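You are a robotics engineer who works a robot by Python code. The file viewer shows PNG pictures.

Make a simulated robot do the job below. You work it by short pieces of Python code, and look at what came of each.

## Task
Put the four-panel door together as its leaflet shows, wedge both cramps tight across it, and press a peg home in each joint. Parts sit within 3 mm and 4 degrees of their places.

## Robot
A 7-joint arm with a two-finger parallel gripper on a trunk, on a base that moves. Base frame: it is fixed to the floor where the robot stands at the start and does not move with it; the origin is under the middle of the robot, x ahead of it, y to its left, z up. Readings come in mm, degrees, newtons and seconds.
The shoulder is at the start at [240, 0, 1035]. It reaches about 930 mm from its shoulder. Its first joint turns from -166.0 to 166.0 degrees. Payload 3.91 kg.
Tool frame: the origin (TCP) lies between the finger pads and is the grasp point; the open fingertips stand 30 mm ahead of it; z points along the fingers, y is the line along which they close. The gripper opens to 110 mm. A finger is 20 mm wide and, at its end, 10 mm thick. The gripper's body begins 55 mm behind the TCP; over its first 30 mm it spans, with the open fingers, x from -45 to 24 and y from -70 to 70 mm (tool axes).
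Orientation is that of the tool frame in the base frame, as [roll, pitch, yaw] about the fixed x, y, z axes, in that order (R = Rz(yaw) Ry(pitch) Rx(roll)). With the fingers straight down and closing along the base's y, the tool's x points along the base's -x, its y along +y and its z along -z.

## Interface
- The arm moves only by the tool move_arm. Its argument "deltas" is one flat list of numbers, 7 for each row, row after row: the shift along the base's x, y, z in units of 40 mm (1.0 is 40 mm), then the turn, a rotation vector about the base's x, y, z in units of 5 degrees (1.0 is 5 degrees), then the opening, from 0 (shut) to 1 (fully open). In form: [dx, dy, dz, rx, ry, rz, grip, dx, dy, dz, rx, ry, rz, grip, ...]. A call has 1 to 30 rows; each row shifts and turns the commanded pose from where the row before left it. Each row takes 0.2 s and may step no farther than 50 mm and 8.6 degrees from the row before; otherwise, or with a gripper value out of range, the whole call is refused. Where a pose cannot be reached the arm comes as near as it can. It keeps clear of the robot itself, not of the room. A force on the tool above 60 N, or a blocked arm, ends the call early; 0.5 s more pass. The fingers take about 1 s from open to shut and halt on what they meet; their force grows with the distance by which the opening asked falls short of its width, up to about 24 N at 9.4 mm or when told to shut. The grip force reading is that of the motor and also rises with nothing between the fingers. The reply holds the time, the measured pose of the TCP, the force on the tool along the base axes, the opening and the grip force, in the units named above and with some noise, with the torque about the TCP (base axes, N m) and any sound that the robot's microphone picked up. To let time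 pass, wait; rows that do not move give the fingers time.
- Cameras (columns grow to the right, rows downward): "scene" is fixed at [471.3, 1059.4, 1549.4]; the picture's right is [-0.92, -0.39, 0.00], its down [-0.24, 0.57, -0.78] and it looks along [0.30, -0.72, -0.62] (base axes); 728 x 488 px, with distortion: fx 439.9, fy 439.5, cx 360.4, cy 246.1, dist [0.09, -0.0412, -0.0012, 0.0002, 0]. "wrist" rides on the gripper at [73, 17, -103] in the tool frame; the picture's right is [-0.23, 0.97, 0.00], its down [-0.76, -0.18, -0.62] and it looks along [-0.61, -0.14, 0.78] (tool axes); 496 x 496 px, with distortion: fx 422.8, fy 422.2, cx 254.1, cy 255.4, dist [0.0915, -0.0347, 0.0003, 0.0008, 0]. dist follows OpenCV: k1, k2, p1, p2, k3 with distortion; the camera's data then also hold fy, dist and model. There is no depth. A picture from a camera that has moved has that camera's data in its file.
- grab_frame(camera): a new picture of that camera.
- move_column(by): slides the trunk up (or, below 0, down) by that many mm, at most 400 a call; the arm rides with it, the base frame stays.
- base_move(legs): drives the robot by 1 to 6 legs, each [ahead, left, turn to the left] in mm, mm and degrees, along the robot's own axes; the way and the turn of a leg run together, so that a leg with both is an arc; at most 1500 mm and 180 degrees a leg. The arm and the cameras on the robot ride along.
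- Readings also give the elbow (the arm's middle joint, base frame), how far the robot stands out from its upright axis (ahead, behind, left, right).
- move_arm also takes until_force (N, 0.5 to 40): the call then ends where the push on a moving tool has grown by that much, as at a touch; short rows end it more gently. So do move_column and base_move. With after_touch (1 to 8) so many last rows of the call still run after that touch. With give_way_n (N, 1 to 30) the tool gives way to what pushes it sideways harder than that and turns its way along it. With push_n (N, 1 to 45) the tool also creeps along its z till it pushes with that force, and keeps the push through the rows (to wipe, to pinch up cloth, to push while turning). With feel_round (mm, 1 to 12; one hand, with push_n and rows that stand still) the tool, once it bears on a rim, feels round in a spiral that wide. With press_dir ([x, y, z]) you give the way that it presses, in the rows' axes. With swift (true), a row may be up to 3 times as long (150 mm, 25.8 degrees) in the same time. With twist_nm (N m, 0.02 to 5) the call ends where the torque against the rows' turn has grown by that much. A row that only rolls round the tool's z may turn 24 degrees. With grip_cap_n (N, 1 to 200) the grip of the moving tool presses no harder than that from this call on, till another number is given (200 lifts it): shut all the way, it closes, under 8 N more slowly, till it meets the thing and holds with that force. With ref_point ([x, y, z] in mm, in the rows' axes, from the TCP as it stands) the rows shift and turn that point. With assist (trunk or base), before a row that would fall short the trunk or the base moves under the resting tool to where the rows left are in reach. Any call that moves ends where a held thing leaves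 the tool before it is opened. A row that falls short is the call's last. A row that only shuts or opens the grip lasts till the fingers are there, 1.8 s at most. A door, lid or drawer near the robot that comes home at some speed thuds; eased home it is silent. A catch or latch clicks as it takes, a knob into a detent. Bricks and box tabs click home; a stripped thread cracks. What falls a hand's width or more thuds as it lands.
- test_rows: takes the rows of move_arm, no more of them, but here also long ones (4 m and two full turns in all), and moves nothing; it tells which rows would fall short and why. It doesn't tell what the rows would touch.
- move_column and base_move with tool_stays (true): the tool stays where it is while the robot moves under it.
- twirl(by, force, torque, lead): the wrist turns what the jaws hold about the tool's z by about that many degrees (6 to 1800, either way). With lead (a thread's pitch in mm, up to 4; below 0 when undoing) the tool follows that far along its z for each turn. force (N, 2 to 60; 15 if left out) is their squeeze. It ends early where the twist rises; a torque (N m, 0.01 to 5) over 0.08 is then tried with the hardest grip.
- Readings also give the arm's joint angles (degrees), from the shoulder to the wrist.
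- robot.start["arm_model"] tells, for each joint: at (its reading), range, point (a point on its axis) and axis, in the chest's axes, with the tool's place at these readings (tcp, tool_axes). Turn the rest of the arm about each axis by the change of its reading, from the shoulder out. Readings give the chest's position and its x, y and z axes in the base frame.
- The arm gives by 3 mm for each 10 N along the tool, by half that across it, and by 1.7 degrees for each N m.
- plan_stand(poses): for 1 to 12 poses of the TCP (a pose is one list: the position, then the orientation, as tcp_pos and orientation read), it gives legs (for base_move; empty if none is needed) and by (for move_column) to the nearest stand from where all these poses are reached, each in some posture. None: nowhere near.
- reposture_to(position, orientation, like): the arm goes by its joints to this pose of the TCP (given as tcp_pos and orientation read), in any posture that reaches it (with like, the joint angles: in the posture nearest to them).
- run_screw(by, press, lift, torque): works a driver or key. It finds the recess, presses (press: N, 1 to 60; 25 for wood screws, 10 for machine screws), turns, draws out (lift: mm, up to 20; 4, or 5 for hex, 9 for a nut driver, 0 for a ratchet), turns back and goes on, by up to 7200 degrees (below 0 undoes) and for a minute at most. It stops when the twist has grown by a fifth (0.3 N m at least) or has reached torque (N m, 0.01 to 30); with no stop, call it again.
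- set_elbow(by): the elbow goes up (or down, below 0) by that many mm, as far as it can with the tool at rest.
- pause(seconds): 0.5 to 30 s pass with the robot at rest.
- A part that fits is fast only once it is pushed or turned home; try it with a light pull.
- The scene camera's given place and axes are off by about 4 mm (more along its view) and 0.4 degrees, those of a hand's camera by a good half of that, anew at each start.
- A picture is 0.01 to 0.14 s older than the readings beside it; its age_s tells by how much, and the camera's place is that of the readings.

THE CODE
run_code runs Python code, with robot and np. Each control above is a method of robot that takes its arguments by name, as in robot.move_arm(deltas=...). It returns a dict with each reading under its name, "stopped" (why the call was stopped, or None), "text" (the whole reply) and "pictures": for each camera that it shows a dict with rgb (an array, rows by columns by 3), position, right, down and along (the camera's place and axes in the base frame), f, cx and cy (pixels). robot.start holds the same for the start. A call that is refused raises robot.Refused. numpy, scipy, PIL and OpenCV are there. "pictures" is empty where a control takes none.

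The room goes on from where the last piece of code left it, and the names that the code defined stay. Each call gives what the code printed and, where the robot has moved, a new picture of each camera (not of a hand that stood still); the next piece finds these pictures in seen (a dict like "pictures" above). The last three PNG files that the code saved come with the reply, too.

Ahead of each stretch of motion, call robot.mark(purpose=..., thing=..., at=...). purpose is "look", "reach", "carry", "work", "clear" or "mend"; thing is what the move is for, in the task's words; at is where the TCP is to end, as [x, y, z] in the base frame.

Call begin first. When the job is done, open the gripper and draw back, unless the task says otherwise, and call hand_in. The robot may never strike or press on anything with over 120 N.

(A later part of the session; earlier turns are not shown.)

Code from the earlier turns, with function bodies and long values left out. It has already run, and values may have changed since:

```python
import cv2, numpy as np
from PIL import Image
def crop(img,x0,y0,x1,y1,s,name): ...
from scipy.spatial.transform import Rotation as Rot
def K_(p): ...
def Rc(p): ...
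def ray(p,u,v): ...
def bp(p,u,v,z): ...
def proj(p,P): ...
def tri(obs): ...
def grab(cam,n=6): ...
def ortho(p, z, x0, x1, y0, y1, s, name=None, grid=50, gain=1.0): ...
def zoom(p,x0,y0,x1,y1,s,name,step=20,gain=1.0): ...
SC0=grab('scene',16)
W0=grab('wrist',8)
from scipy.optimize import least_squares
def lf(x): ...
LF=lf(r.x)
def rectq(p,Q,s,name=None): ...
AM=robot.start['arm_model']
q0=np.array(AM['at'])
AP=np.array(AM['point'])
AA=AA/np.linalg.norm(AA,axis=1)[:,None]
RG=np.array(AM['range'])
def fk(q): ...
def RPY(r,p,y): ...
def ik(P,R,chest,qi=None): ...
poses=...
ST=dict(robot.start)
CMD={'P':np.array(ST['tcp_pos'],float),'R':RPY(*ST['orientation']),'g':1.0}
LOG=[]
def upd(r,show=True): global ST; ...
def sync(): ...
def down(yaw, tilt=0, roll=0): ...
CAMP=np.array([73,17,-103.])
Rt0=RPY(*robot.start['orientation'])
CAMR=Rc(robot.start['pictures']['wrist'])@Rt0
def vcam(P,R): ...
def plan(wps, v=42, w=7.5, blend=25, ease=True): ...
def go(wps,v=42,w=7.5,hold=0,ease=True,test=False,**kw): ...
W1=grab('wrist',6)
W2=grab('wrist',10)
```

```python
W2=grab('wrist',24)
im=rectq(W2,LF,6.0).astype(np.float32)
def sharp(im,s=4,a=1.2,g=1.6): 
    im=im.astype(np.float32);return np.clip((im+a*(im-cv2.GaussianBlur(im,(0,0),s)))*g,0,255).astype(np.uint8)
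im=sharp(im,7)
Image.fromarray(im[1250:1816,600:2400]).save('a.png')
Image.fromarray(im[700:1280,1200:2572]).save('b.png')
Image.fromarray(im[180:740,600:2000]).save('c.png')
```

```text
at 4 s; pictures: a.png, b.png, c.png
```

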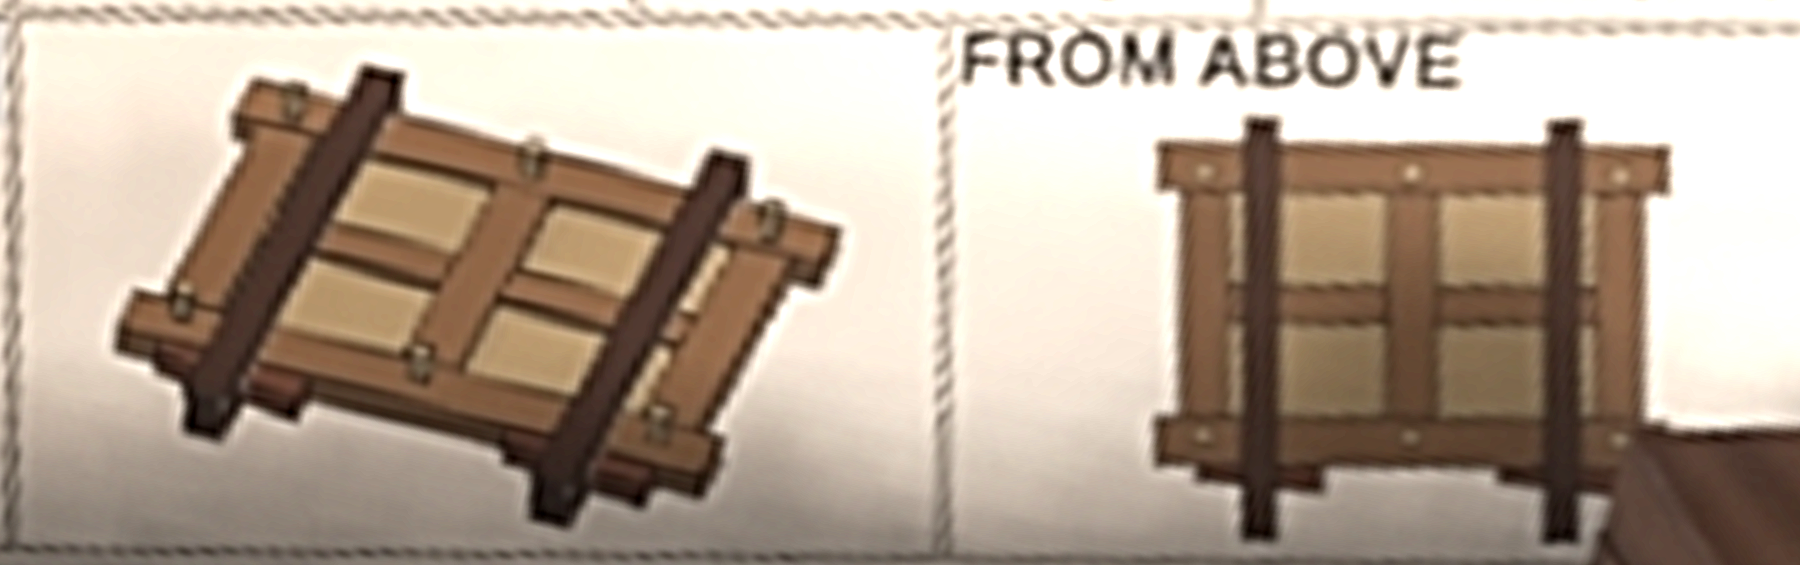

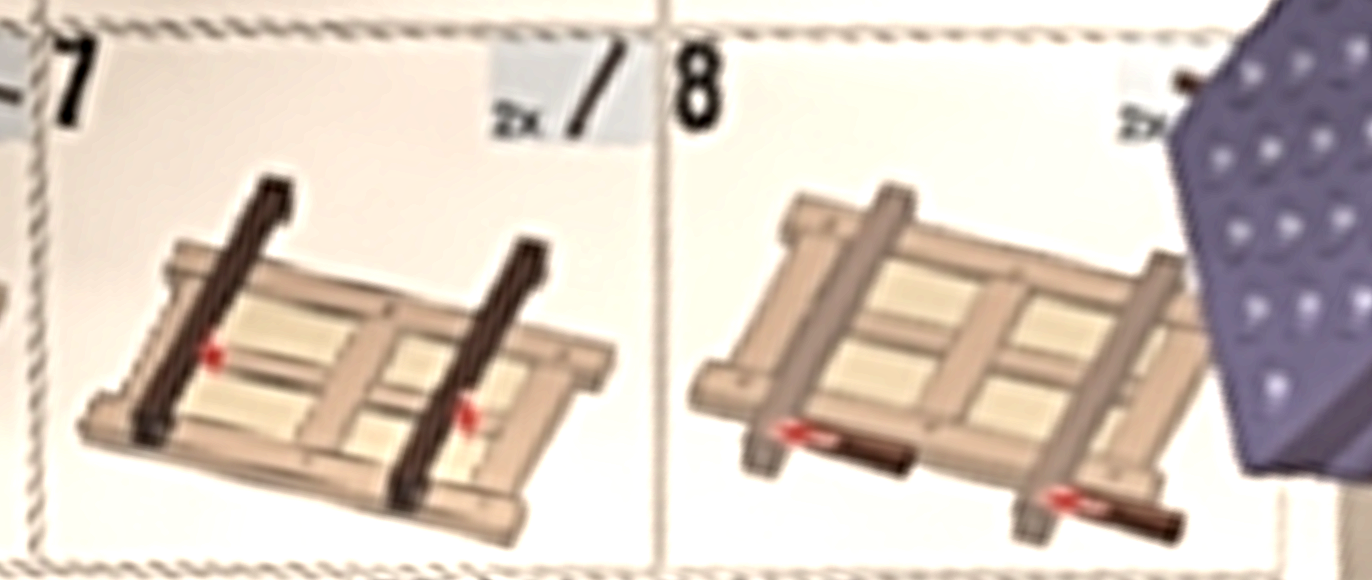

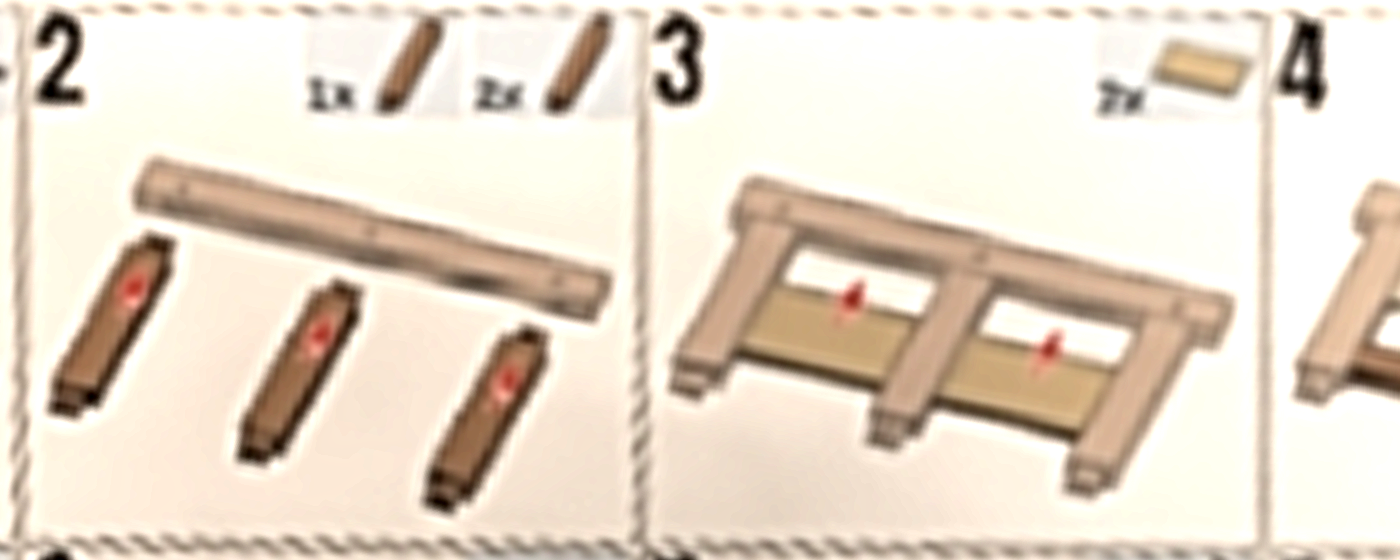

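```python
VIEWS={}
def shot(name,n=8):
    p=grab('wrist',n);VIEWS[name]=p;return p
VIEWS.update(W0=W0,W1=W1,W2=W2)
c=vcam((755,380,1060),down(172))
print(proj(c,[[909,570,860],[921,391,860],[934,211,860],[744,556,860],[753,377,860],[763,197,860]]).round())
robot.mark(purpose='reach',thing='second stile',at=[753,378,868])
go([((755,380,1060),down(172),1)])
W3=shot('W3')
ortho(W3,860,680,1000,150,650,2.6,'a.png',gain=1.4)
```

```text
[[562. 161.]
 [332. 242.]
 [160. 304.]
 [554. -96.]
 [248.  57.]
 [ 32. 160.]]
t 5.9 P [757.3, 378.8, 1058.5] O [-179.7, -0.1, 172.1] F [-0.2, -0.3, -0.4] T [-0.01, -0.01, -0.01] w 110.1 0.1 q [27.0, 112.0, -72.0, 102.0, -64.0, 101.0, -90.0] stop: None
    ["joints allow a turn about the tool's z of: [260.0, -80.0]"]
at 6 s; pictures: scene, wrist, a.png
```

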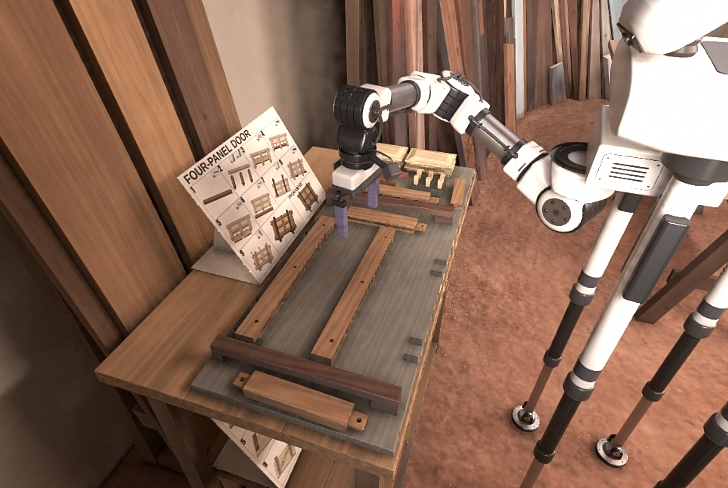

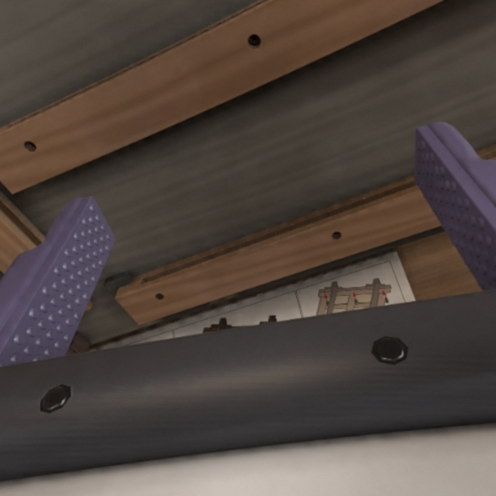

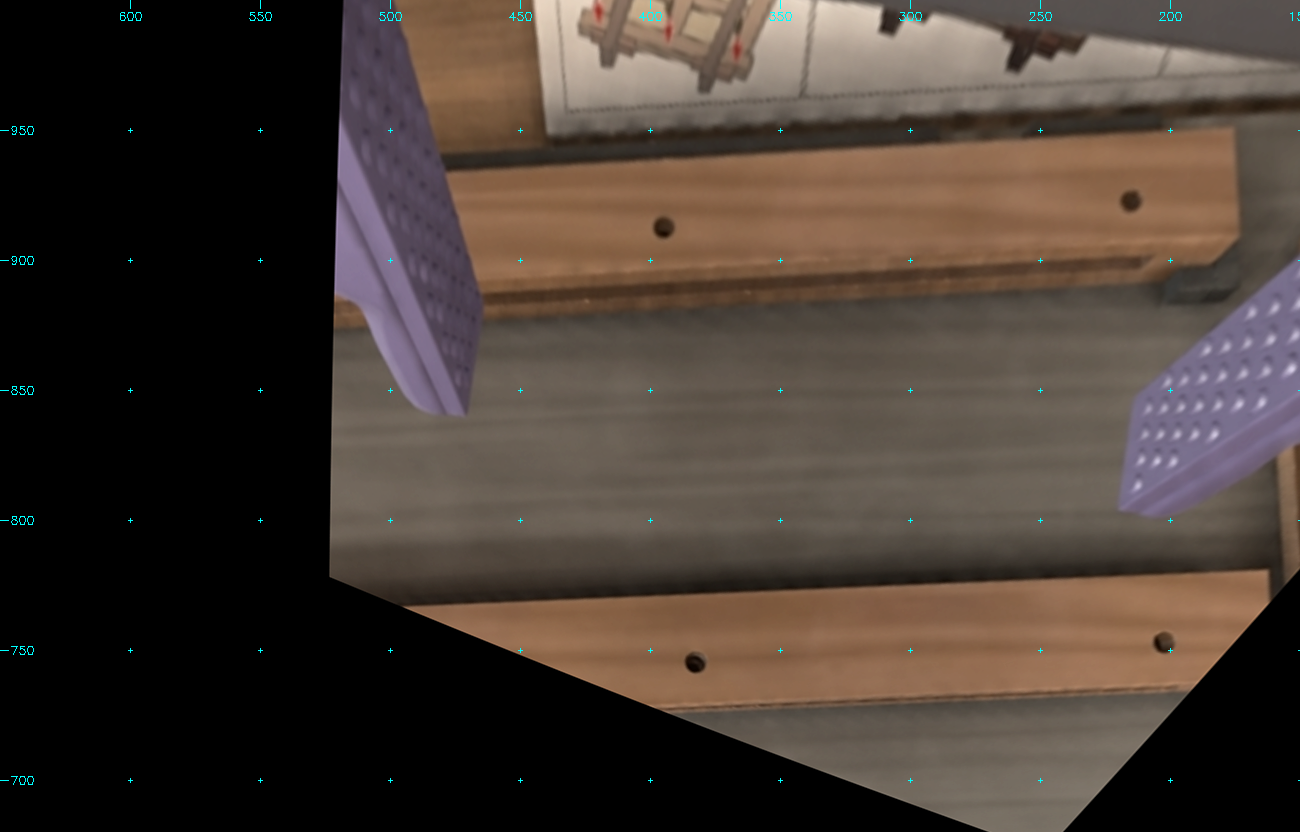

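```python
fr=[robot.grab_frame(camera='wrist') for i in range(6)]
print(fr[0]['text'])
print(np.array([f['pictures']['wrist']['position'] for f in fr]),np.array([f['pictures']['wrist']['along'] for f in fr]))
from scipy.ndimage import map_coordinates
def samp(p,P,ch=None):
    uv=proj(p,P.reshape(-1,3))
    if 'gray' not in p: p['gray']=p['rgb'].astype(np.float32)@np.array([.5,.35,.15],np.float32)
    g=p['gray'] if ch is None else p['rgb'][...,ch].astype(np.float32)
    return map_coordinates(g,[uv[:,1],uv[:,0]],order=1,mode='nearest').reshape(P.shape[:-1])
def hole(p,X,r=4.0,win=8,dbg=None):
    X=np.array(X,float)
    # coarse: darkest disc
    g=np.arange(-win,win+.1,.5);gx,gy=np.meshgrid(g,g,indexing='ij')
    an=np.linspace(0,2*np.pi,24,endpoint=False);C=np.stack([np.cos(an),np.sin(an),0*an],1)
    B=X+np.stack([gx,gy,0*gx],-1)
    inn=samp(p,B[:,:,None]+C*r*.6).mean(-1);out=np.percentile(samp(p,B[:,:,None]+C*r*1.5),25,axis=-1)
    i,j=np.unravel_index(np.argmax(out-inn),gx.shape);c=B[i,j].copy()
    an=np.linspace(0,2*np.pi,48,endpoint=False);C=np.stack([np.cos(an),np.sin(an),0*an],1);rs=np.arange(r*.45,r*1.7,.05)
    for it in range(3):
        pr=samp(p,c+C[:,None]*rs[None,:,None]);lo=pr[:,:len(rs)//3].min(1);hi=pr[:,-len(rs)//5:].mean(1);th=(lo+hi)/2
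        E=[];Wt=[]
        for k in range(len(an)):
            idx=np.where(pr[k]<th[k])[0]
            if len(idx) and idx[-1]<len(rs)-1: E.append(c[:2]+C[k,:2]*rs[idx[-1]]);Wt.append(max(hi[k]-lo[k],0))
        E=np.array(E);Wt=np.array(Wt);Wt=Wt/Wt.max()
        s=least_squares(lambda x:(np.linalg.norm(E-x[:2],axis=1)-x[2])*Wt,[c[0],c[1],r],loss='soft_l1',f_scale=.15);c[:2]=s.x[:2]
    if dbg is not None:
        im=ortho(p,X[2],c[0]-10,c[0]+10,c[1]-10,c[1]+10,8,grid=0,gain=1.5);cv2.circle(im,(80,80),int(s.x[2]*8),(0,255,0),1);dbg.append(im)
    return c,s.x[2],proj(p,c)[0]
OBS=[]
dbg=[]
def addhole(vn,name,X,**k):
    c,r,uv=hole(VIEWS[vn],X,dbg=dbg,**k);OBS.append((vn,name,uv));print(vn,name,c.round(2),round(r,2));return c
VIEWS['S0']=SC0
for n,X in dict(F1=(909,570,860),F2=(921.5,391,860),F3=(934,211,860),N1=(744.5,556,860),N2=(753.5,377,860),N3=(763,197,860)).items(): addhole('S0',n,X,win=4)
for n,X in dict(F2=(913,394,860),F3=(923,215,860),N2=(745,383,860),N3=(753,202,860)).items(): addhole('W3',n,X)
for n,X in dict(N2=(745,383,860),N3=(753,202,860)).items(): addhole('W1',n,X)
addhole('W0','N3',(755,202,860));addhole('W2','F3',(923,215,860),win=12)
Image.fromarray(np.vstack([np.hstack(dbg[:7]),np.hstack(dbg[7:14])])).save('a.png')
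for n in ['F2','F3','N2','N3']:
    o=[(VIEWS[v],*uv) for v,m,uv in OBS if m==n and v!='S0']
    if len(o)>1: print(n,tri(o))
```

```text
taken
[[ 686.5  406.8 1160.3]
 [ 686.5  406.8 1160.3]
 [ 686.5  406.8 1160.3]
 [ 686.5  406.8 1160.3]
 [ 686.5  406.8 1160.3]
 [ 686.5  406.8 1160.3]] [[ 0.5784 -0.2265 -0.7837]
 [ 0.5784 -0.2265 -0.7837]
 [ 0.5784 -0.2265 -0.7837]
 [ 0.5784 -0.2265 -0.7837]
 [ 0.5784 -0.2265 -0.7837]
 [ 0.5784 -0.2265 -0.7837]]
S0 F1 [908.97 569.91 860.  ] 3.77
S0 F2 [920.9  390.13 860.  ] 3.61
S0 F3 [933.37 209.81 860.  ] 4.13
S0 N1 [744.11 556.35 860.  ] 3.86
S0 N2 [753.05 376.57 860.  ] 3.93
S0 N3 [762.11 195.85 860.  ] 3.89
W3 F2 [912.45 394.68 860.  ] 3.91
W3 F3 [922.54 215.01 860.  ] 3.85
W3 N2 [744.83 382.68 860.  ] 3.6
W3 N3 [752.73 202.25 860.  ] 3.95
W1 N2 [746.66 380.55 860.  ] 3.86
W1 N3 [754.62 200.92 860.  ] 3.85
W0 N3 [754.81 201.35 860.  ] 3.64
W2 F3 [923.19 215.15 860.  ] 3.78
F3 (array([922.33133322, 215.27597914, 860.54267864]), [array([0. , 0.2]), array([-0. , -0.3])])
N2 (array([745.60064797, 381.59997023, 860.16925447]), [array([-1.1,  2. ]), array([ 1.1, -1.1])])
N3 (array([753.49537874, 201.59646832, 860.6551845 ]), [array([-0.4,  1.6]), array([ 0.3, -0.6]), array([ 0.3, -0.5])])
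at 6 s; pictures: a.png
```

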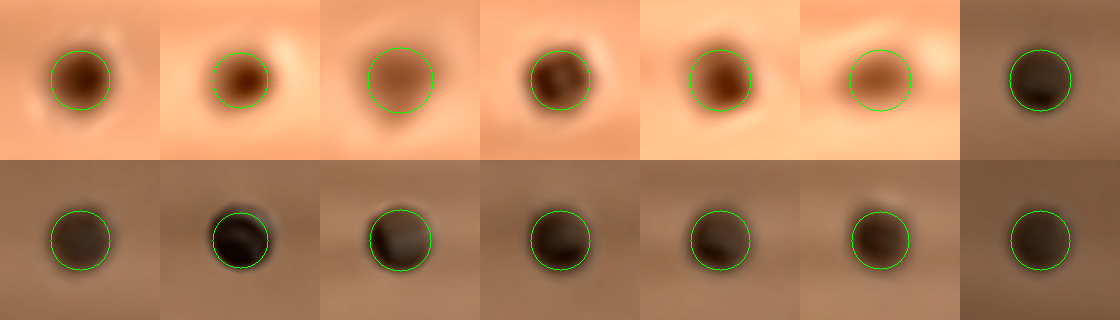

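```python
RD={'W0':robot.start,'W1':LOG[0],'W2':LOG[1],'W3':LOG[2]}
for n,r in RD.items():
    R=RPY(*r['orientation']);p=VIEWS[n]
    print(n,(R.T@(p['position']-np.array(r['tcp_pos']))).round(2),np.degrees(Rot.from_matrix((Rc(p)@R).T@CAMR).as_rotvec()).round(2),r['joint angles'],r['chest position'],r['chest axes'],r['trunk travel left (down, up)'])
    pp,rr,_=fk(np.array(r['joint angles']));A=np.array(r['chest axes']).T
    print('   fk',(A@pp+r['chest position']-np.array(r['tcp_pos'])).round(1))
```

```text
W0 [  74.93   16.59 -102.03] [-0. -0.  0.] [47.9, 116.6, -46.3, 125.2, -41.9, 104.3, -85.5] [139.5, -0.1, 1034.8] [[1.0, 0.0, 0.0], [0.0, 1.0, 0.0], [0.0, 0.0, 1.0]] [-550.0, 132.0]
   fk [-0.2  0.1 -1.1]
W1 [ 72.86  16.55 -99.9 ] [0.14 0.   0.01] [47.9, 116.6, -46.3, 125.2, -41.9, 104.3, -85.5] [264.7, 158.1, 1034.4] [[1.0, -0.0036, -0.0003], [0.0036, 1.0, -0.0001], [0.0003, 0.0001, 1.0]] [-550.0, 132.0]
   fk [-0.  -0.2 -2. ]
W2 [  74.39   16.59 -101.35] [ 0.06 -0.01 -0.05] [54.9, 109.4, -50.5, 129.4, -83.5, 97.9, -104.2] [264.8, 158.4, 1034.0] [[1.0, -0.0036, 0.0], [0.0036, 1.0, 0.0], [0.0, 0.0, 1.0]] [-550.0, 132.0]
   fk [-0.   0.3 -1.1]
W3 [  74.15   17.47 -101.76] [0.03 0.07 0.12] [26.8, 112.0, -72.4, 102.5, -64.1, 101.4, -90.5] [264.8, 158.3, 1034.0] [[1.0, -0.0036, 0.0001], [0.0036, 1.0, 0.0001], [-0.0001, -0.0001, 1.0]] [-550.0, 132.0]
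   fk [-0.8  0.2 -0.3]
at 6 s; pictures: none, as the robot has not moved
```

```python
def shot(name,n=8):
    p=grab('wrist',n);VIEWS[name]=p;RD[name]={k:v for k,v in ST.items() if k!='pictures'};return p
go([((746,382,960),down(92.5),.7)])
W4=shot('W4');dbg=[]
addhole('W4','N2',(745,383,860))
ortho(W4,860,660,860,230,450,4,'a.png',gain=1.4,grid=20)
```

```text
t 9.1 P [747.3, 382.3, 958.4] O [179.9, 0.2, 92.5] F [-1.1, 0.9, -0.6] T [-0.02, -0.02, -0.01] w 81.2 0.1 q [28.0, 108.0, -82.0, 112.0, -70.0, 90.0, -7.0] stop: None
    ["joints allow a turn about the tool's z of: [180.0, -170.0]"]
W4 N2 [743.91 383.1  860.  ] 4.01
at 9 s; pictures: scene, wrist, a.png
```

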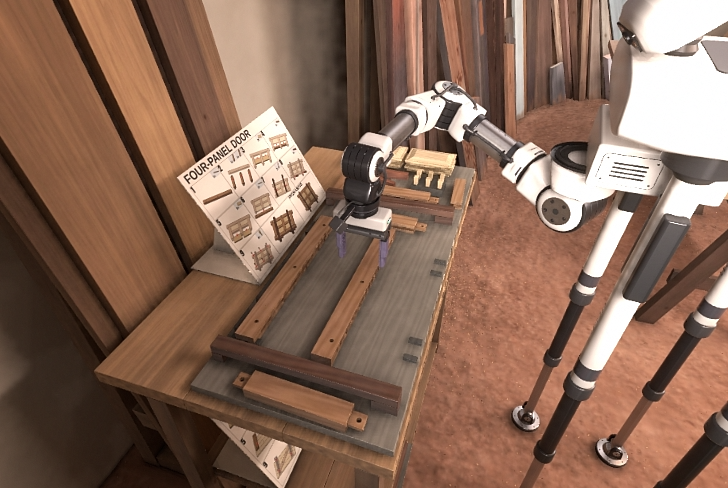

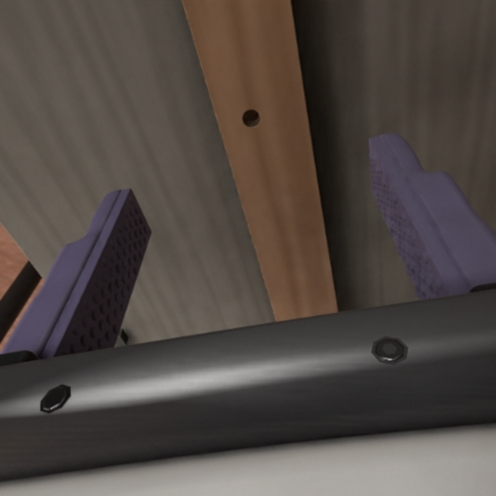

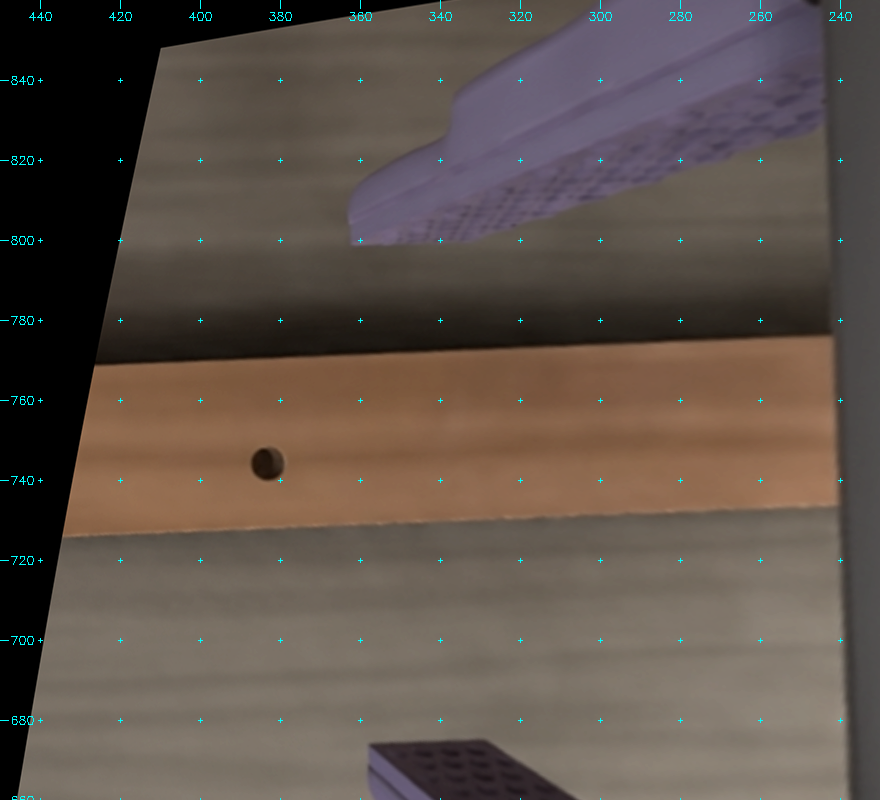

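```python
c0=vcam((0,0,0),np.eye(3))
ims=[]
for p,w in [(W3,110.1),(W4,81.2)]:
    im=zoom(p,60,100,470,280,3,None,gain=1.6)
    for sy in(-1,1):
        for sx in(-1,1):
            for z in (30,0):
                u,v=proj(c0,[sx*10,sy*w/2,z])[0];cv2.circle(im,(int((u-60+.5)*3),int((v-100+.5)*3)),3,(0,255,0),-1)
    ims.append(im)
Image.fromarray(np.vstack(ims)).save('a.png')
R=RPY(*ST['orientation']);print(R.T@(W4['position']-np.array(ST['tcp_pos'])))
```

```text
[  73.85131925   15.42853838 -101.53163472]
at 9 s; pictures: a.png
```

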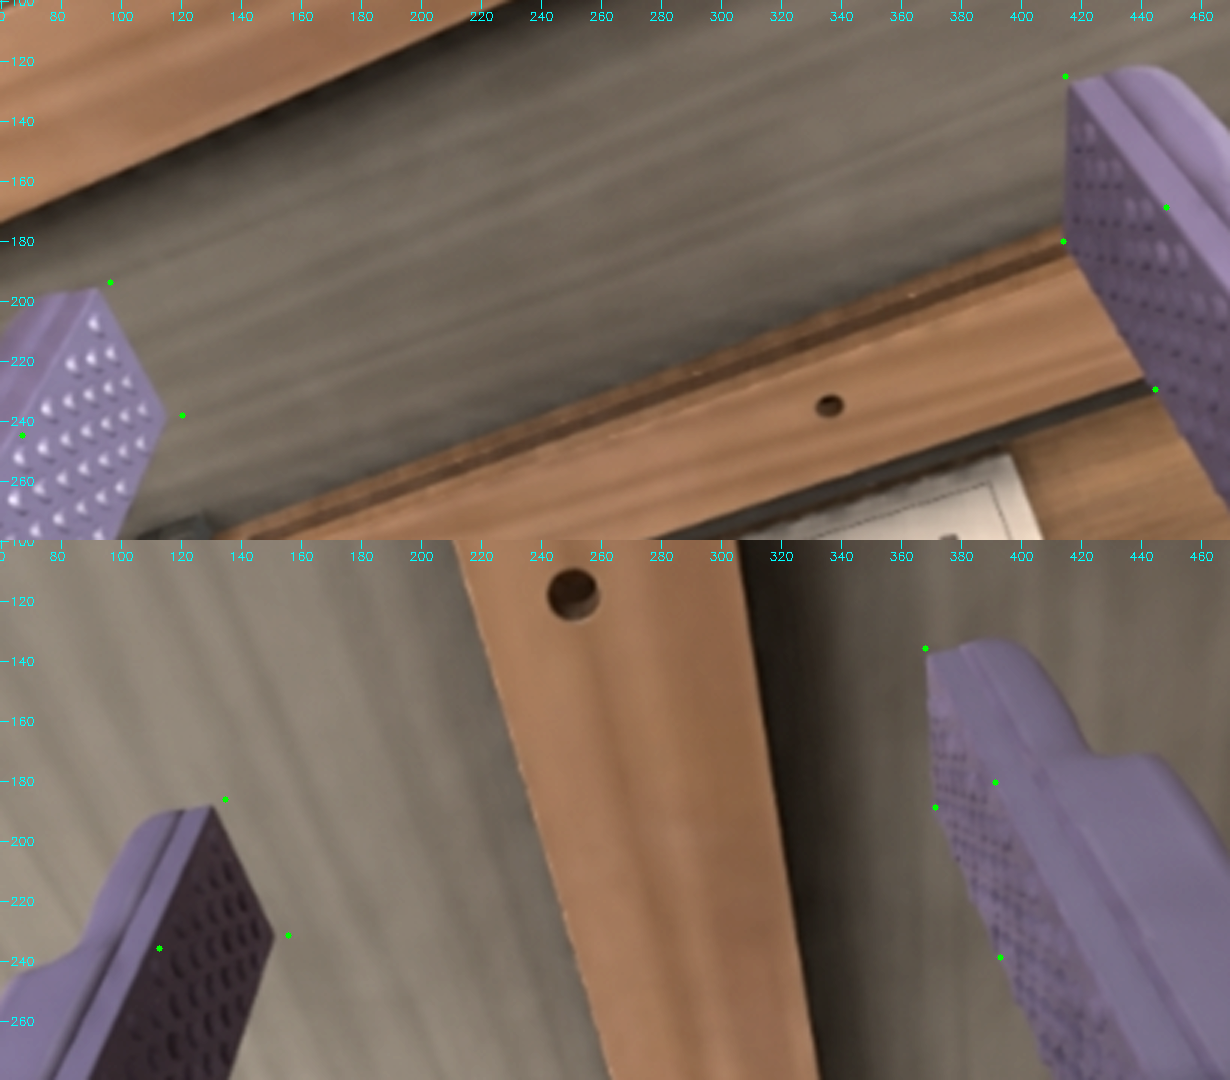

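```python
def patch(p,O,A,B,a0,a1,b0,b1,s,gain=1.6,tick=10):
    # plane O+a*A+b*B ; image right=+a, up=+b
    a=a0+(np.arange(int((a1-a0)*s))+.5)/s;b=b1-(np.arange(int((b1-b0)*s))+.5)/s
    aa,bb=np.meshgrid(a,b);P=np.array(O)+aa[...,None]*np.array(A)+bb[...,None]*np.array(B)
    uv=proj(p,P.reshape(-1,3)).astype(np.float32)
    im=cv2.remap(p['rgb'],uv[:,0].reshape(aa.shape),uv[:,1].reshape(aa.shape),cv2.INTER_CUBIC)
    im=np.clip(im.astype(float)*gain,0,255).astype(np.uint8)
    if tick:
        for x in np.arange(np.ceil(a0/tick)*tick,a1,tick):
            c=int((x-a0)*s);cv2.line(im,(c,0),(c,6),(0,255,255),1);cv2.putText(im,'%d'%x,(c-10,17),0,.33,(0,255,255),1)
        for y in np.arange(np.ceil(b0/tick)*tick,b1,tick):
            r=int((b1-y)*s);cv2.line(im,(0,r),(6,r),(0,255,255),1);cv2.putText(im,'%d'%y,(8,r+4),0,.33,(0,255,255),1)
    return im
th=np.radians(3.3);U=np.array([np.cos(th),np.sin(th),0]);V=np.array([-np.sin(th),np.cos(th),0]);Z=np.array([0,0,1.])
F2=np.array([912.5,394.6,860.3])
ims=[patch(p,F2-16*U,-V,Z,-60,240,-40,15,5,gain=2) for p in (W3,W1,W2)]
Image.fromarray(np.vstack(ims)).save('a.png')
for p in (W3,W1):
    zz=np.arange(5,-35,-1.);P=F2-16*U+np.linspace(-140,-40,50)[None,:,None]*V+zz[:,None,None]*Z
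    print(dict(zip(zz.astype(int).tolist(),samp(p,P).mean(1).round().astype(int).tolist())))
```

```text
{5: 84, 4: 84, 3: 83, 2: 82, 1: 82, 0: 81, -1: 78, -2: 76, -3: 75, -4: 76, -5: 76, -6: 75, -7: 71, -8: 62, -9: 53, -10: 48, -11: 46, -12: 46, -13: 46, -14: 47, -15: 50, -16: 55, -17: 58, -18: 58, -19: 58, -20: 58, -21: 58, -22: 57, -23: 56, -24: 53, -25: 50, -26: 48, -27: 47, -28: 47, -29: 48, -30: 49, -31: 51, -32: 51, -33: 52, -34: 53}
{5: 79, 4: 78, 3: 78, 2: 77, 1: 76, 0: 73, -1: 71, -2: 71, -3: 71, -4: 71, -5: 71, -6: 67, -7: 60, -8: 51, -9: 44, -10: 41, -11: 41, -12: 41, -13: 42, -14: 45, -15: 49, -16: 52, -17: 53, -18: 53, -19: 54, -20: 54, -21: 53, -22: 52, -23: 50, -24: 48, -25: 47, -26: 48, -27: 49, -28: 50, -29: 51, -30: 51, -31: 52, -32: 53, -33: 53, -34: 53}
at 9 s; pictures: a.png
```

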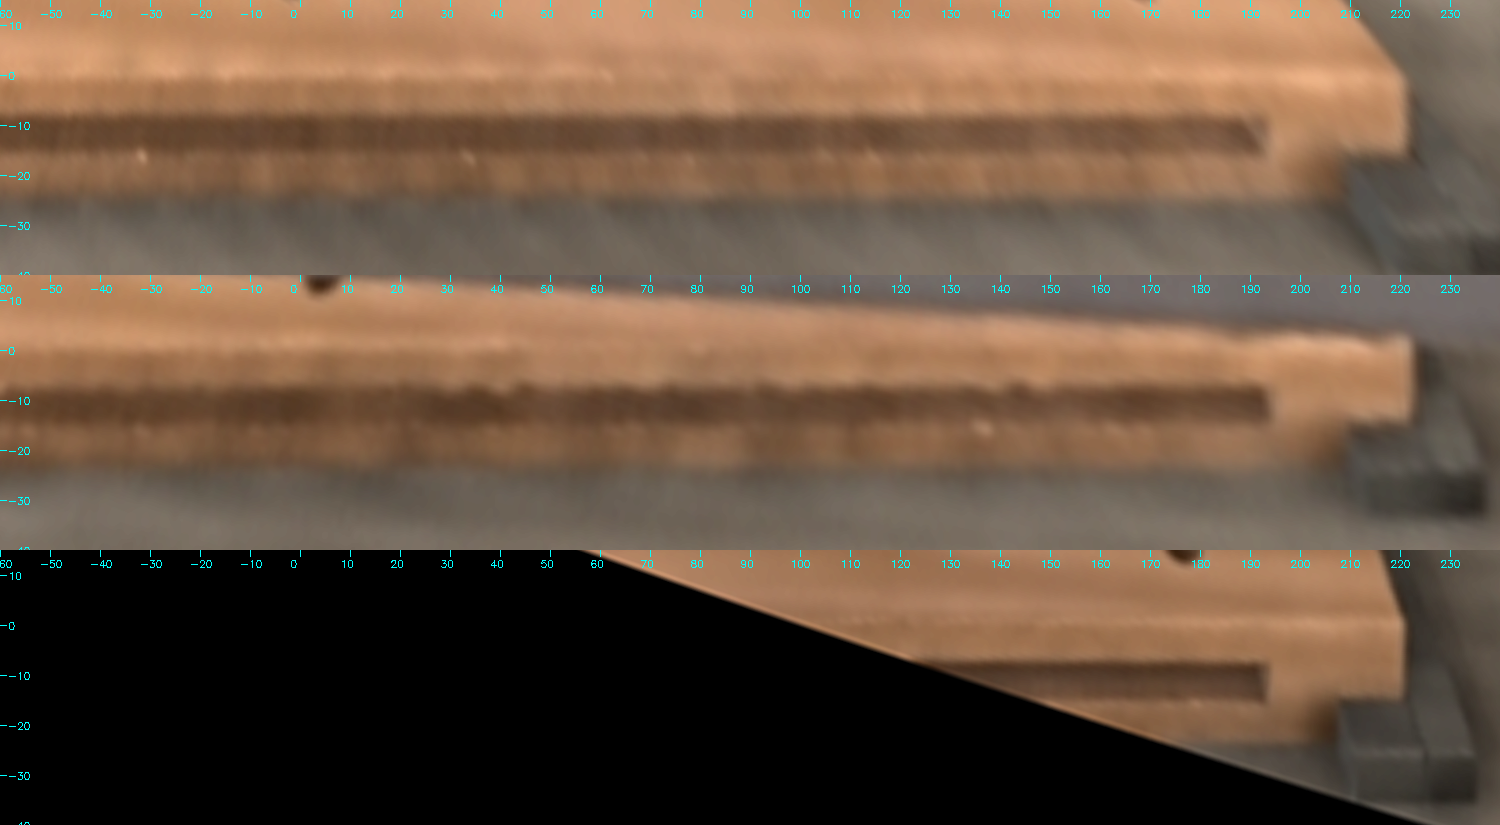

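```python
def grip(g=0.0,n=1,**kw):
    r=upd(robot.move_arm(deltas=[0,0,0,0,0,0,g]*n,**kw));CMD['g']=g;return r
go([((748.3,383,900),down(92.3),.6),((748.3,383,871.5),None,.6)],v=35)
grip(0)
W5=shot('W5');dbg=[]
addhole('W5','N2g',(745,383,860))
robot.mark(purpose='carry',thing='second stile, set aside on the first',at=[917,395,894])
go([((752,383,945),None,0)],v=35)
W6=shot('W6')
```

```text
t 10.7 P [748.2, 383.0, 871.0] O [180.0, 0.1, 92.3] F [0.4, -0.3, -0.3] T [-0.04, -0.02, -0.04] w 66.0 0.1 q [27.0, 103.0, -92.0, 115.0, -79.0, 83.0, -6.0] stop: None
    ["joints allow a turn about the tool's z of: [180.0, -160.0]"]
t 12.0 P [748.4, 382.9, 871.2] O [180.0, 0.1, 92.3] F [-0.5, -0.4, -0.8] T [0.0, -0.04, 0.01] w 41.6 23.9 q [27.0, 103.0, -92.0, 115.0, -79.0, 83.0, -6.0] stop: None
    ['mean force: [0.2, 0.14, -0.03]', "joints allow a turn about the tool's z of: [180.0, -160.0]"]
W5 N2g [741.23 382.49 860.  ] 4.12
t 13.4 P [752.8, 383.9, 943.8] O [180.0, 0.2, 92.3] F [0.2, -0.7, -1.7] T [-0.02, 0.0, -0.01] w 41.6 24.0 q [28.0, 108.0, -84.0, 112.0, -72.0, 89.0, -8.0] stop: None
    ["joints allow a turn about the tool's z of: [180.0, -160.0]"]
at 13 s; pictures: scene, wrist
```

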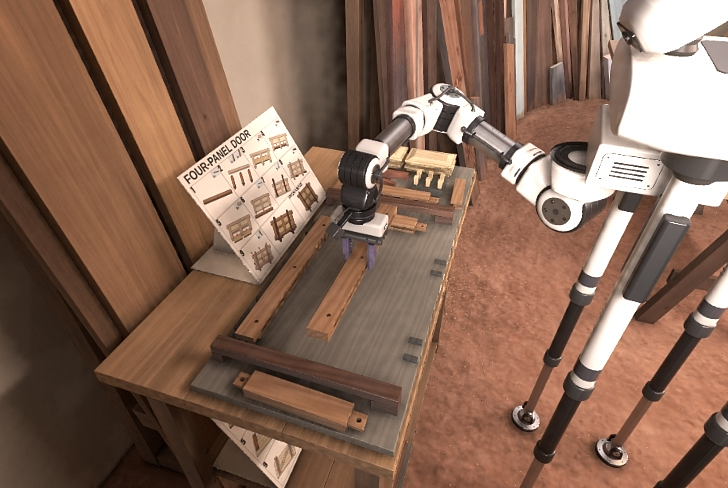

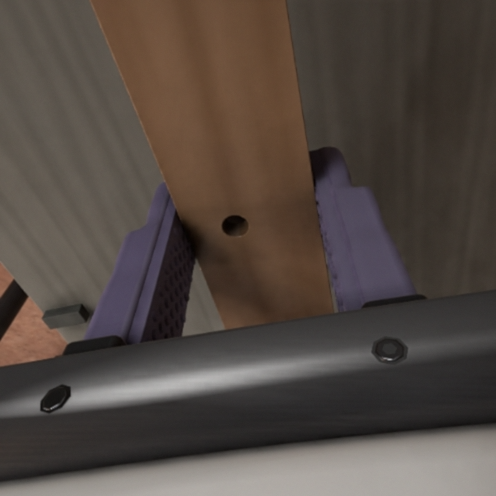

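```python
wps=[((775,385,965),down(60),0),((795,388,970),down(2),0),((850,392,960),down(-60),0),((900,394,935),down(-86.6),0),((917,395,905),down(-86.6),0)]
go(wps,w=8,test=True)
rows,P,R,g=plan(wps,w=8);print(len(rows))
print(ik(np.array([917,395,905]),down(-86.6),np.array(ST['chest position']),np.array([28,108,-84,112,-72,89,150.])))
```

```text
26 every row is in reach
26
(array([ 15.83837588, 101.45836857, -93.12058086,  77.59505322,
       -78.14307182,  89.46624012, 147.99402109]), np.float64(0.0016065808957228074))
at 13 s; pictures: scene, wrist
```

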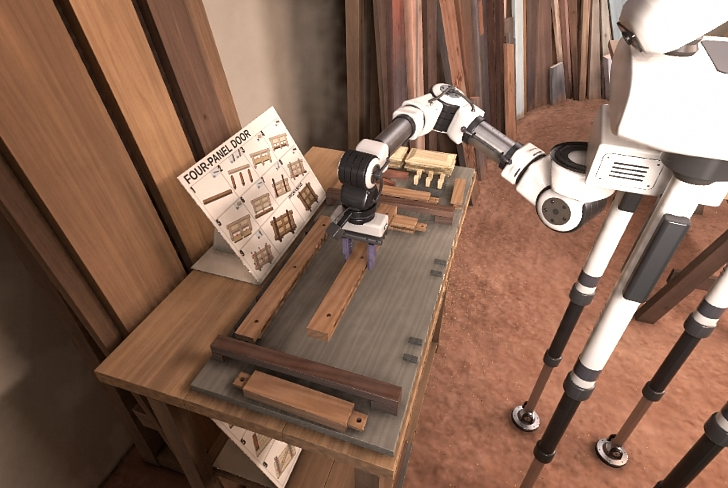

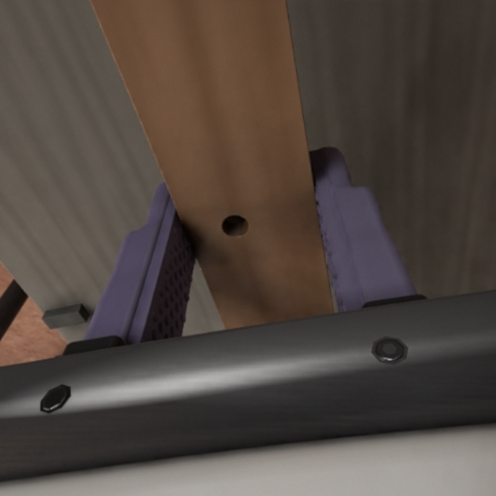

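```python
go(wps,w=8)
W7=shot('W7')
go([((917,395,890),None,0)],v=4,ease=False,until_force=3)
W8=shot('W8')
```

```text
t 19.8 P [918.8, 396.5, 903.2] O [-180.0, 0.2, -86.9] F [-0.4, 0.7, -2.7] T [-0.01, -0.01, -0.03] w 41.6 23.8 q [15.0, 105.0, -98.0, 77.0, -74.0, 86.0, 147.0] stop: None
    ["joints allow a turn about the tool's z of: [30.0, -320.0]"]
t 21.2 P [918.4, 394.9, 894.1] O [-180.0, 0.2, -86.9] F [-0.4, -0.6, -1.9] T [-0.03, 0.0, -0.02] w 41.6 23.8 q [15.0, 104.0, -98.0, 78.0, -74.0, 85.0, 147.0] stop: stopped in row 4: the force on the tool changed by as much as was asked; the commanded pose now lies on the row's line, as far along as the tool got
    ["joints allow a turn about the tool's z of: [30.0, -320.0]", "stopped in row 4: the force on the tool changed by as much as was asked; the commanded pose now lies on the row's line, as far along as the tool got"]
at 21 s; pictures: scene, wrist
```

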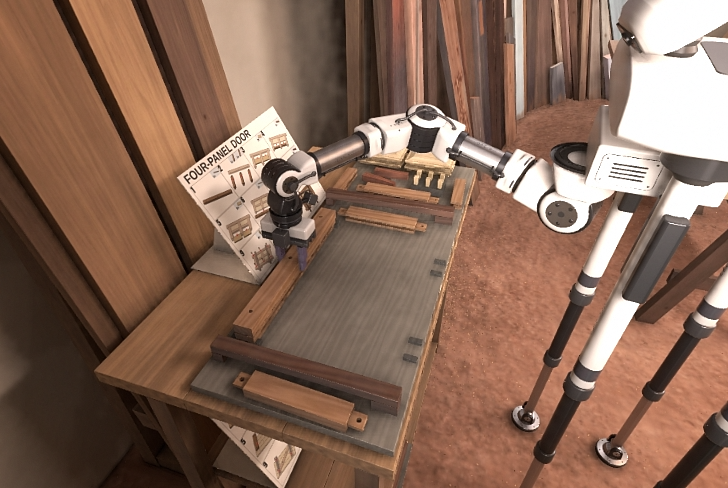

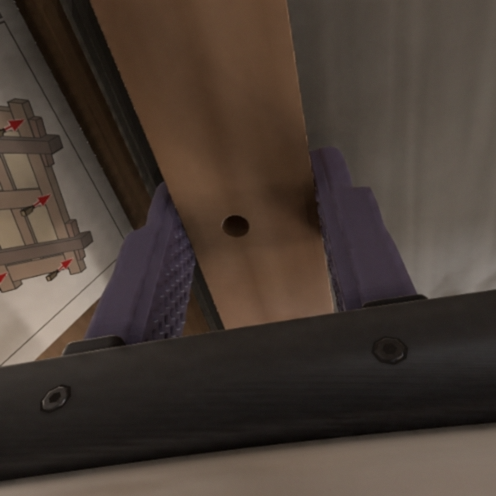

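```python
print(W7['position'],W8['position'],W5['position'],W6['position'])
CAMT=np.array([74.0,16.5,-101.4])
def campose(p):
    R=Rc(p).T@CAMR; R=Rot.from_matrix(R).as_matrix()
    return np.array(p['position'])-R@CAMT,R
def est():
    return campose(robot.grab_frame(camera='wrist')['pictures']['wrist'])
def sync():
    CMD['P'],CMD['R']=est()
def eul(R): return Rot.from_matrix(R).as_euler('xyz',degrees=True).round(2)
for n in VIEWS:
    if n in RD:
        P,R=campose(VIEWS[n]);print(n,P.round(1),eul(R),(np.array(RD[n]['tcp_pos'])-P).round(1))
sync()
robot.mark(purpose='clear',thing='second stile',at=[900,420,990])
grip(.6)
W9=shot('W9')
robot.mark(purpose='reach',thing='left rail',at=[742,696,870])
go([((917,395,935),None,.6),((860,470,1010),down(-62),.62)])
W10=shot('W10')
```

```text
[ 906.   321.  1003.5] [906.6 321.5 995.8] [761.8 457.5 971.8] [ 766.   458.5 1045. ]
W0 [ 462.8  129.4 1128.7] [-179.9    0.   179.9] [ 0.9 -0.1 -0.6]
W1 [ 590.3  286.5 1127. ] [-179.86   -0.    179.79] [-1.1  0.2  1.5]
W2 [ 738.5  250.  1120.5] [ 180.     34.71 -176.14] [ 0.3 -0.   0.2]
W3 [ 757.1  379.6 1058.8] [-1.7967e+02 -1.6000e-01  1.7198e+02] [ 0.2 -0.8 -0.3]
W4 [745.8 382.3 958.5] [1.7999e+02 1.4000e-01 9.2280e+01] [ 1.5  0.  -0.1]
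W5 [748.1 382.4 870.8] [-179.93    0.29   92.2 ] [0.3 0.5 0.4]
W6 [752.3 383.4 944. ] [-179.94    0.29   92.19] [ 0.5  0.5 -0.2]
W7 [918.7 396.3 902.5] [-179.85    0.28  -86.86] [0.1 0.2 0.7]
W8 [919.1 396.6 894.7] [-179.98    0.2   -86.93] [-0.7 -1.7 -0.6]
t 22.6 P [919.3, 394.9, 893.1] O [179.9, 0.2, -86.9] F [0.5, -0.4, -0.2] T [-0.01, 0.0, 0.02] w 65.8 0.0 q [15.0, 104.0, -98.0, 78.0, -74.0, 85.0, 147.0] stop: None
    ['mean force: [0.39, 0.19, -0.42]', "joints allow a turn about the tool's z of: [30.0, -320.0]"]
t 24.9 P [859.4, 467.7, 1009.8] O [179.9, -0.2, -61.6] F [0.7, 0.3, -1.2] T [0.03, 0.01, 0.02] w 67.8 0.1 q [8.0, 112.0, -90.0, 76.0, -68.0, 95.0, 130.0] stop: None
    ["joints allow a turn about the tool's z of: [40.0, -300.0]"]
at 25 s; pictures: scene, wrist
```

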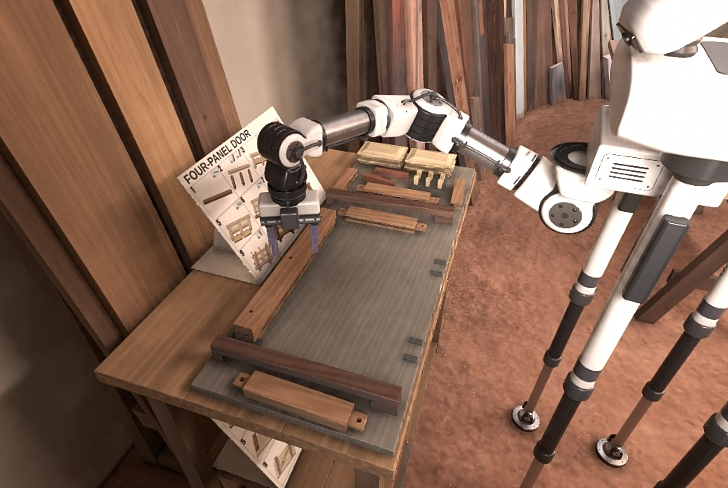

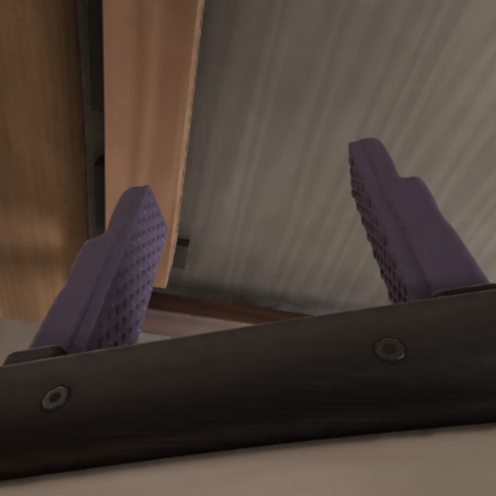

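```python
sync()
go([((742,696,990),down(1.5),.6)])
W11=shot('W11')
ortho(W11,860,570,820,600,780,4,'a.png',gain=1.4,grid=20)
ortho(SC0,860,570,900,600,780,3,'b.png',grid=20)
```

```text
t 27.5 P [742.7, 696.4, 989.1] O [179.8, 0.2, 1.5] F [-0.5, -0.2, -0.2] T [-0.04, -0.01, 0.02] w 65.7 0.1 q [-28.0, 106.0, -93.0, 52.0, -75.0, 98.0, 80.0] stop: None
    ["joints allow a turn about the tool's z of: [90.0, -250.0]"]
at 28 s; pictures: scene, wrist, a.png, b.png
```

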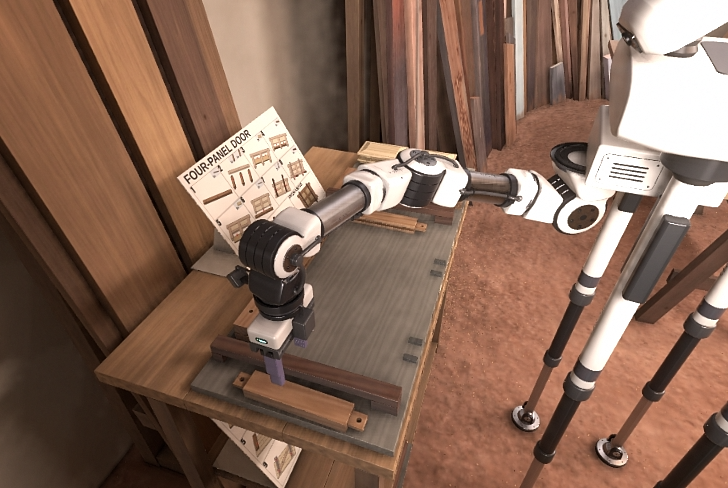

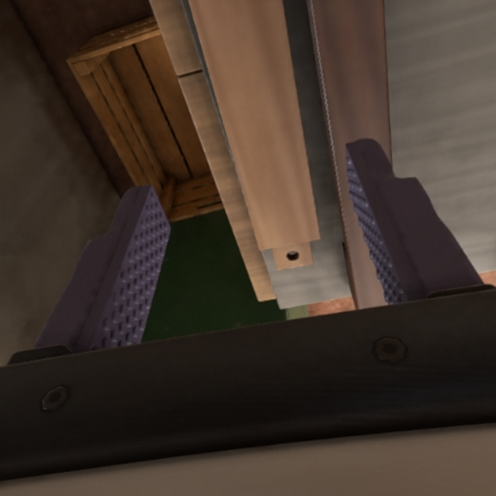

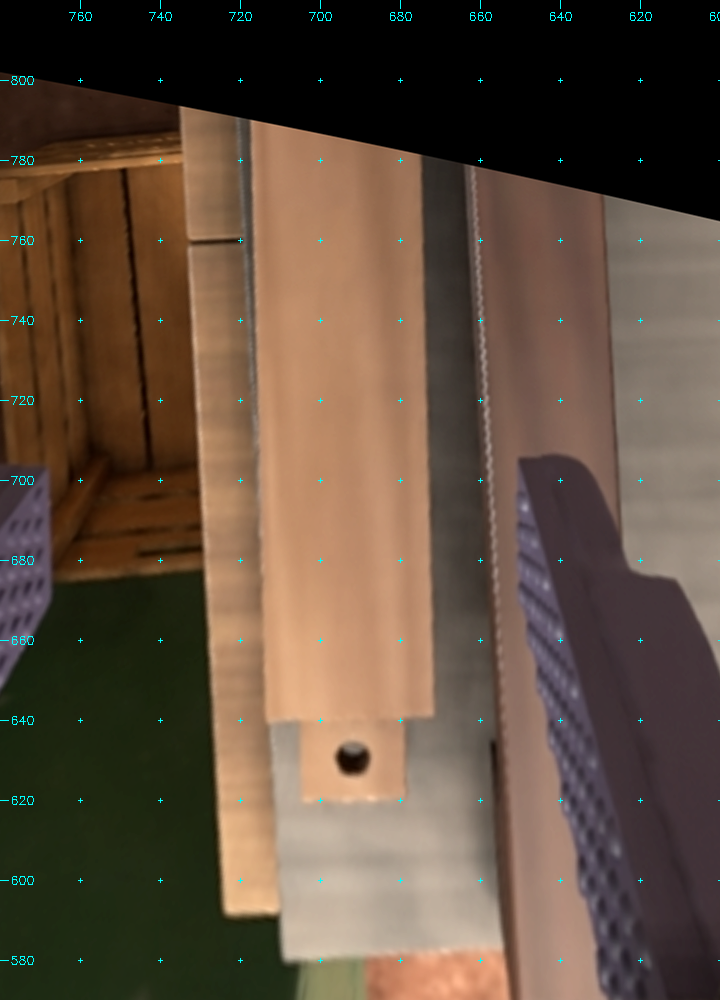

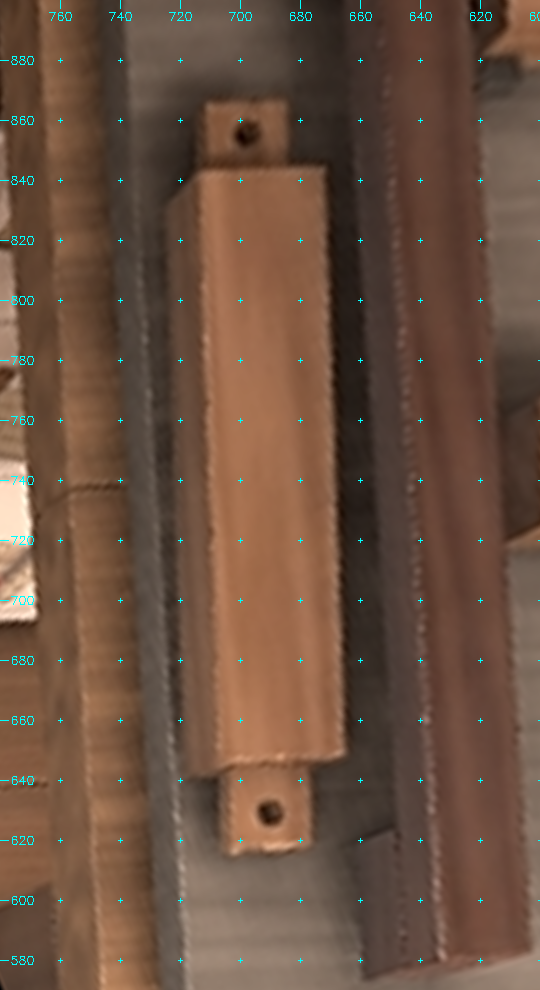

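```python
def toolcam(p):
    c=dict(p);c['position']=CAMT+np.array([0,1.5,0]);c['right'],c['down'],c['along']=CAMR;return c
a=patch(toolcam(W11),(10,0,0),(0,1,0),(0,0,1),-75,75,-50,40,8,gain=2)
Image.fromarray(a).save('a.png')
zoom(SC0,200,325,420,440,6,'b.png',step=10,gain=1.3)
```

```text
at 28 s; pictures: a.png, b.png
```

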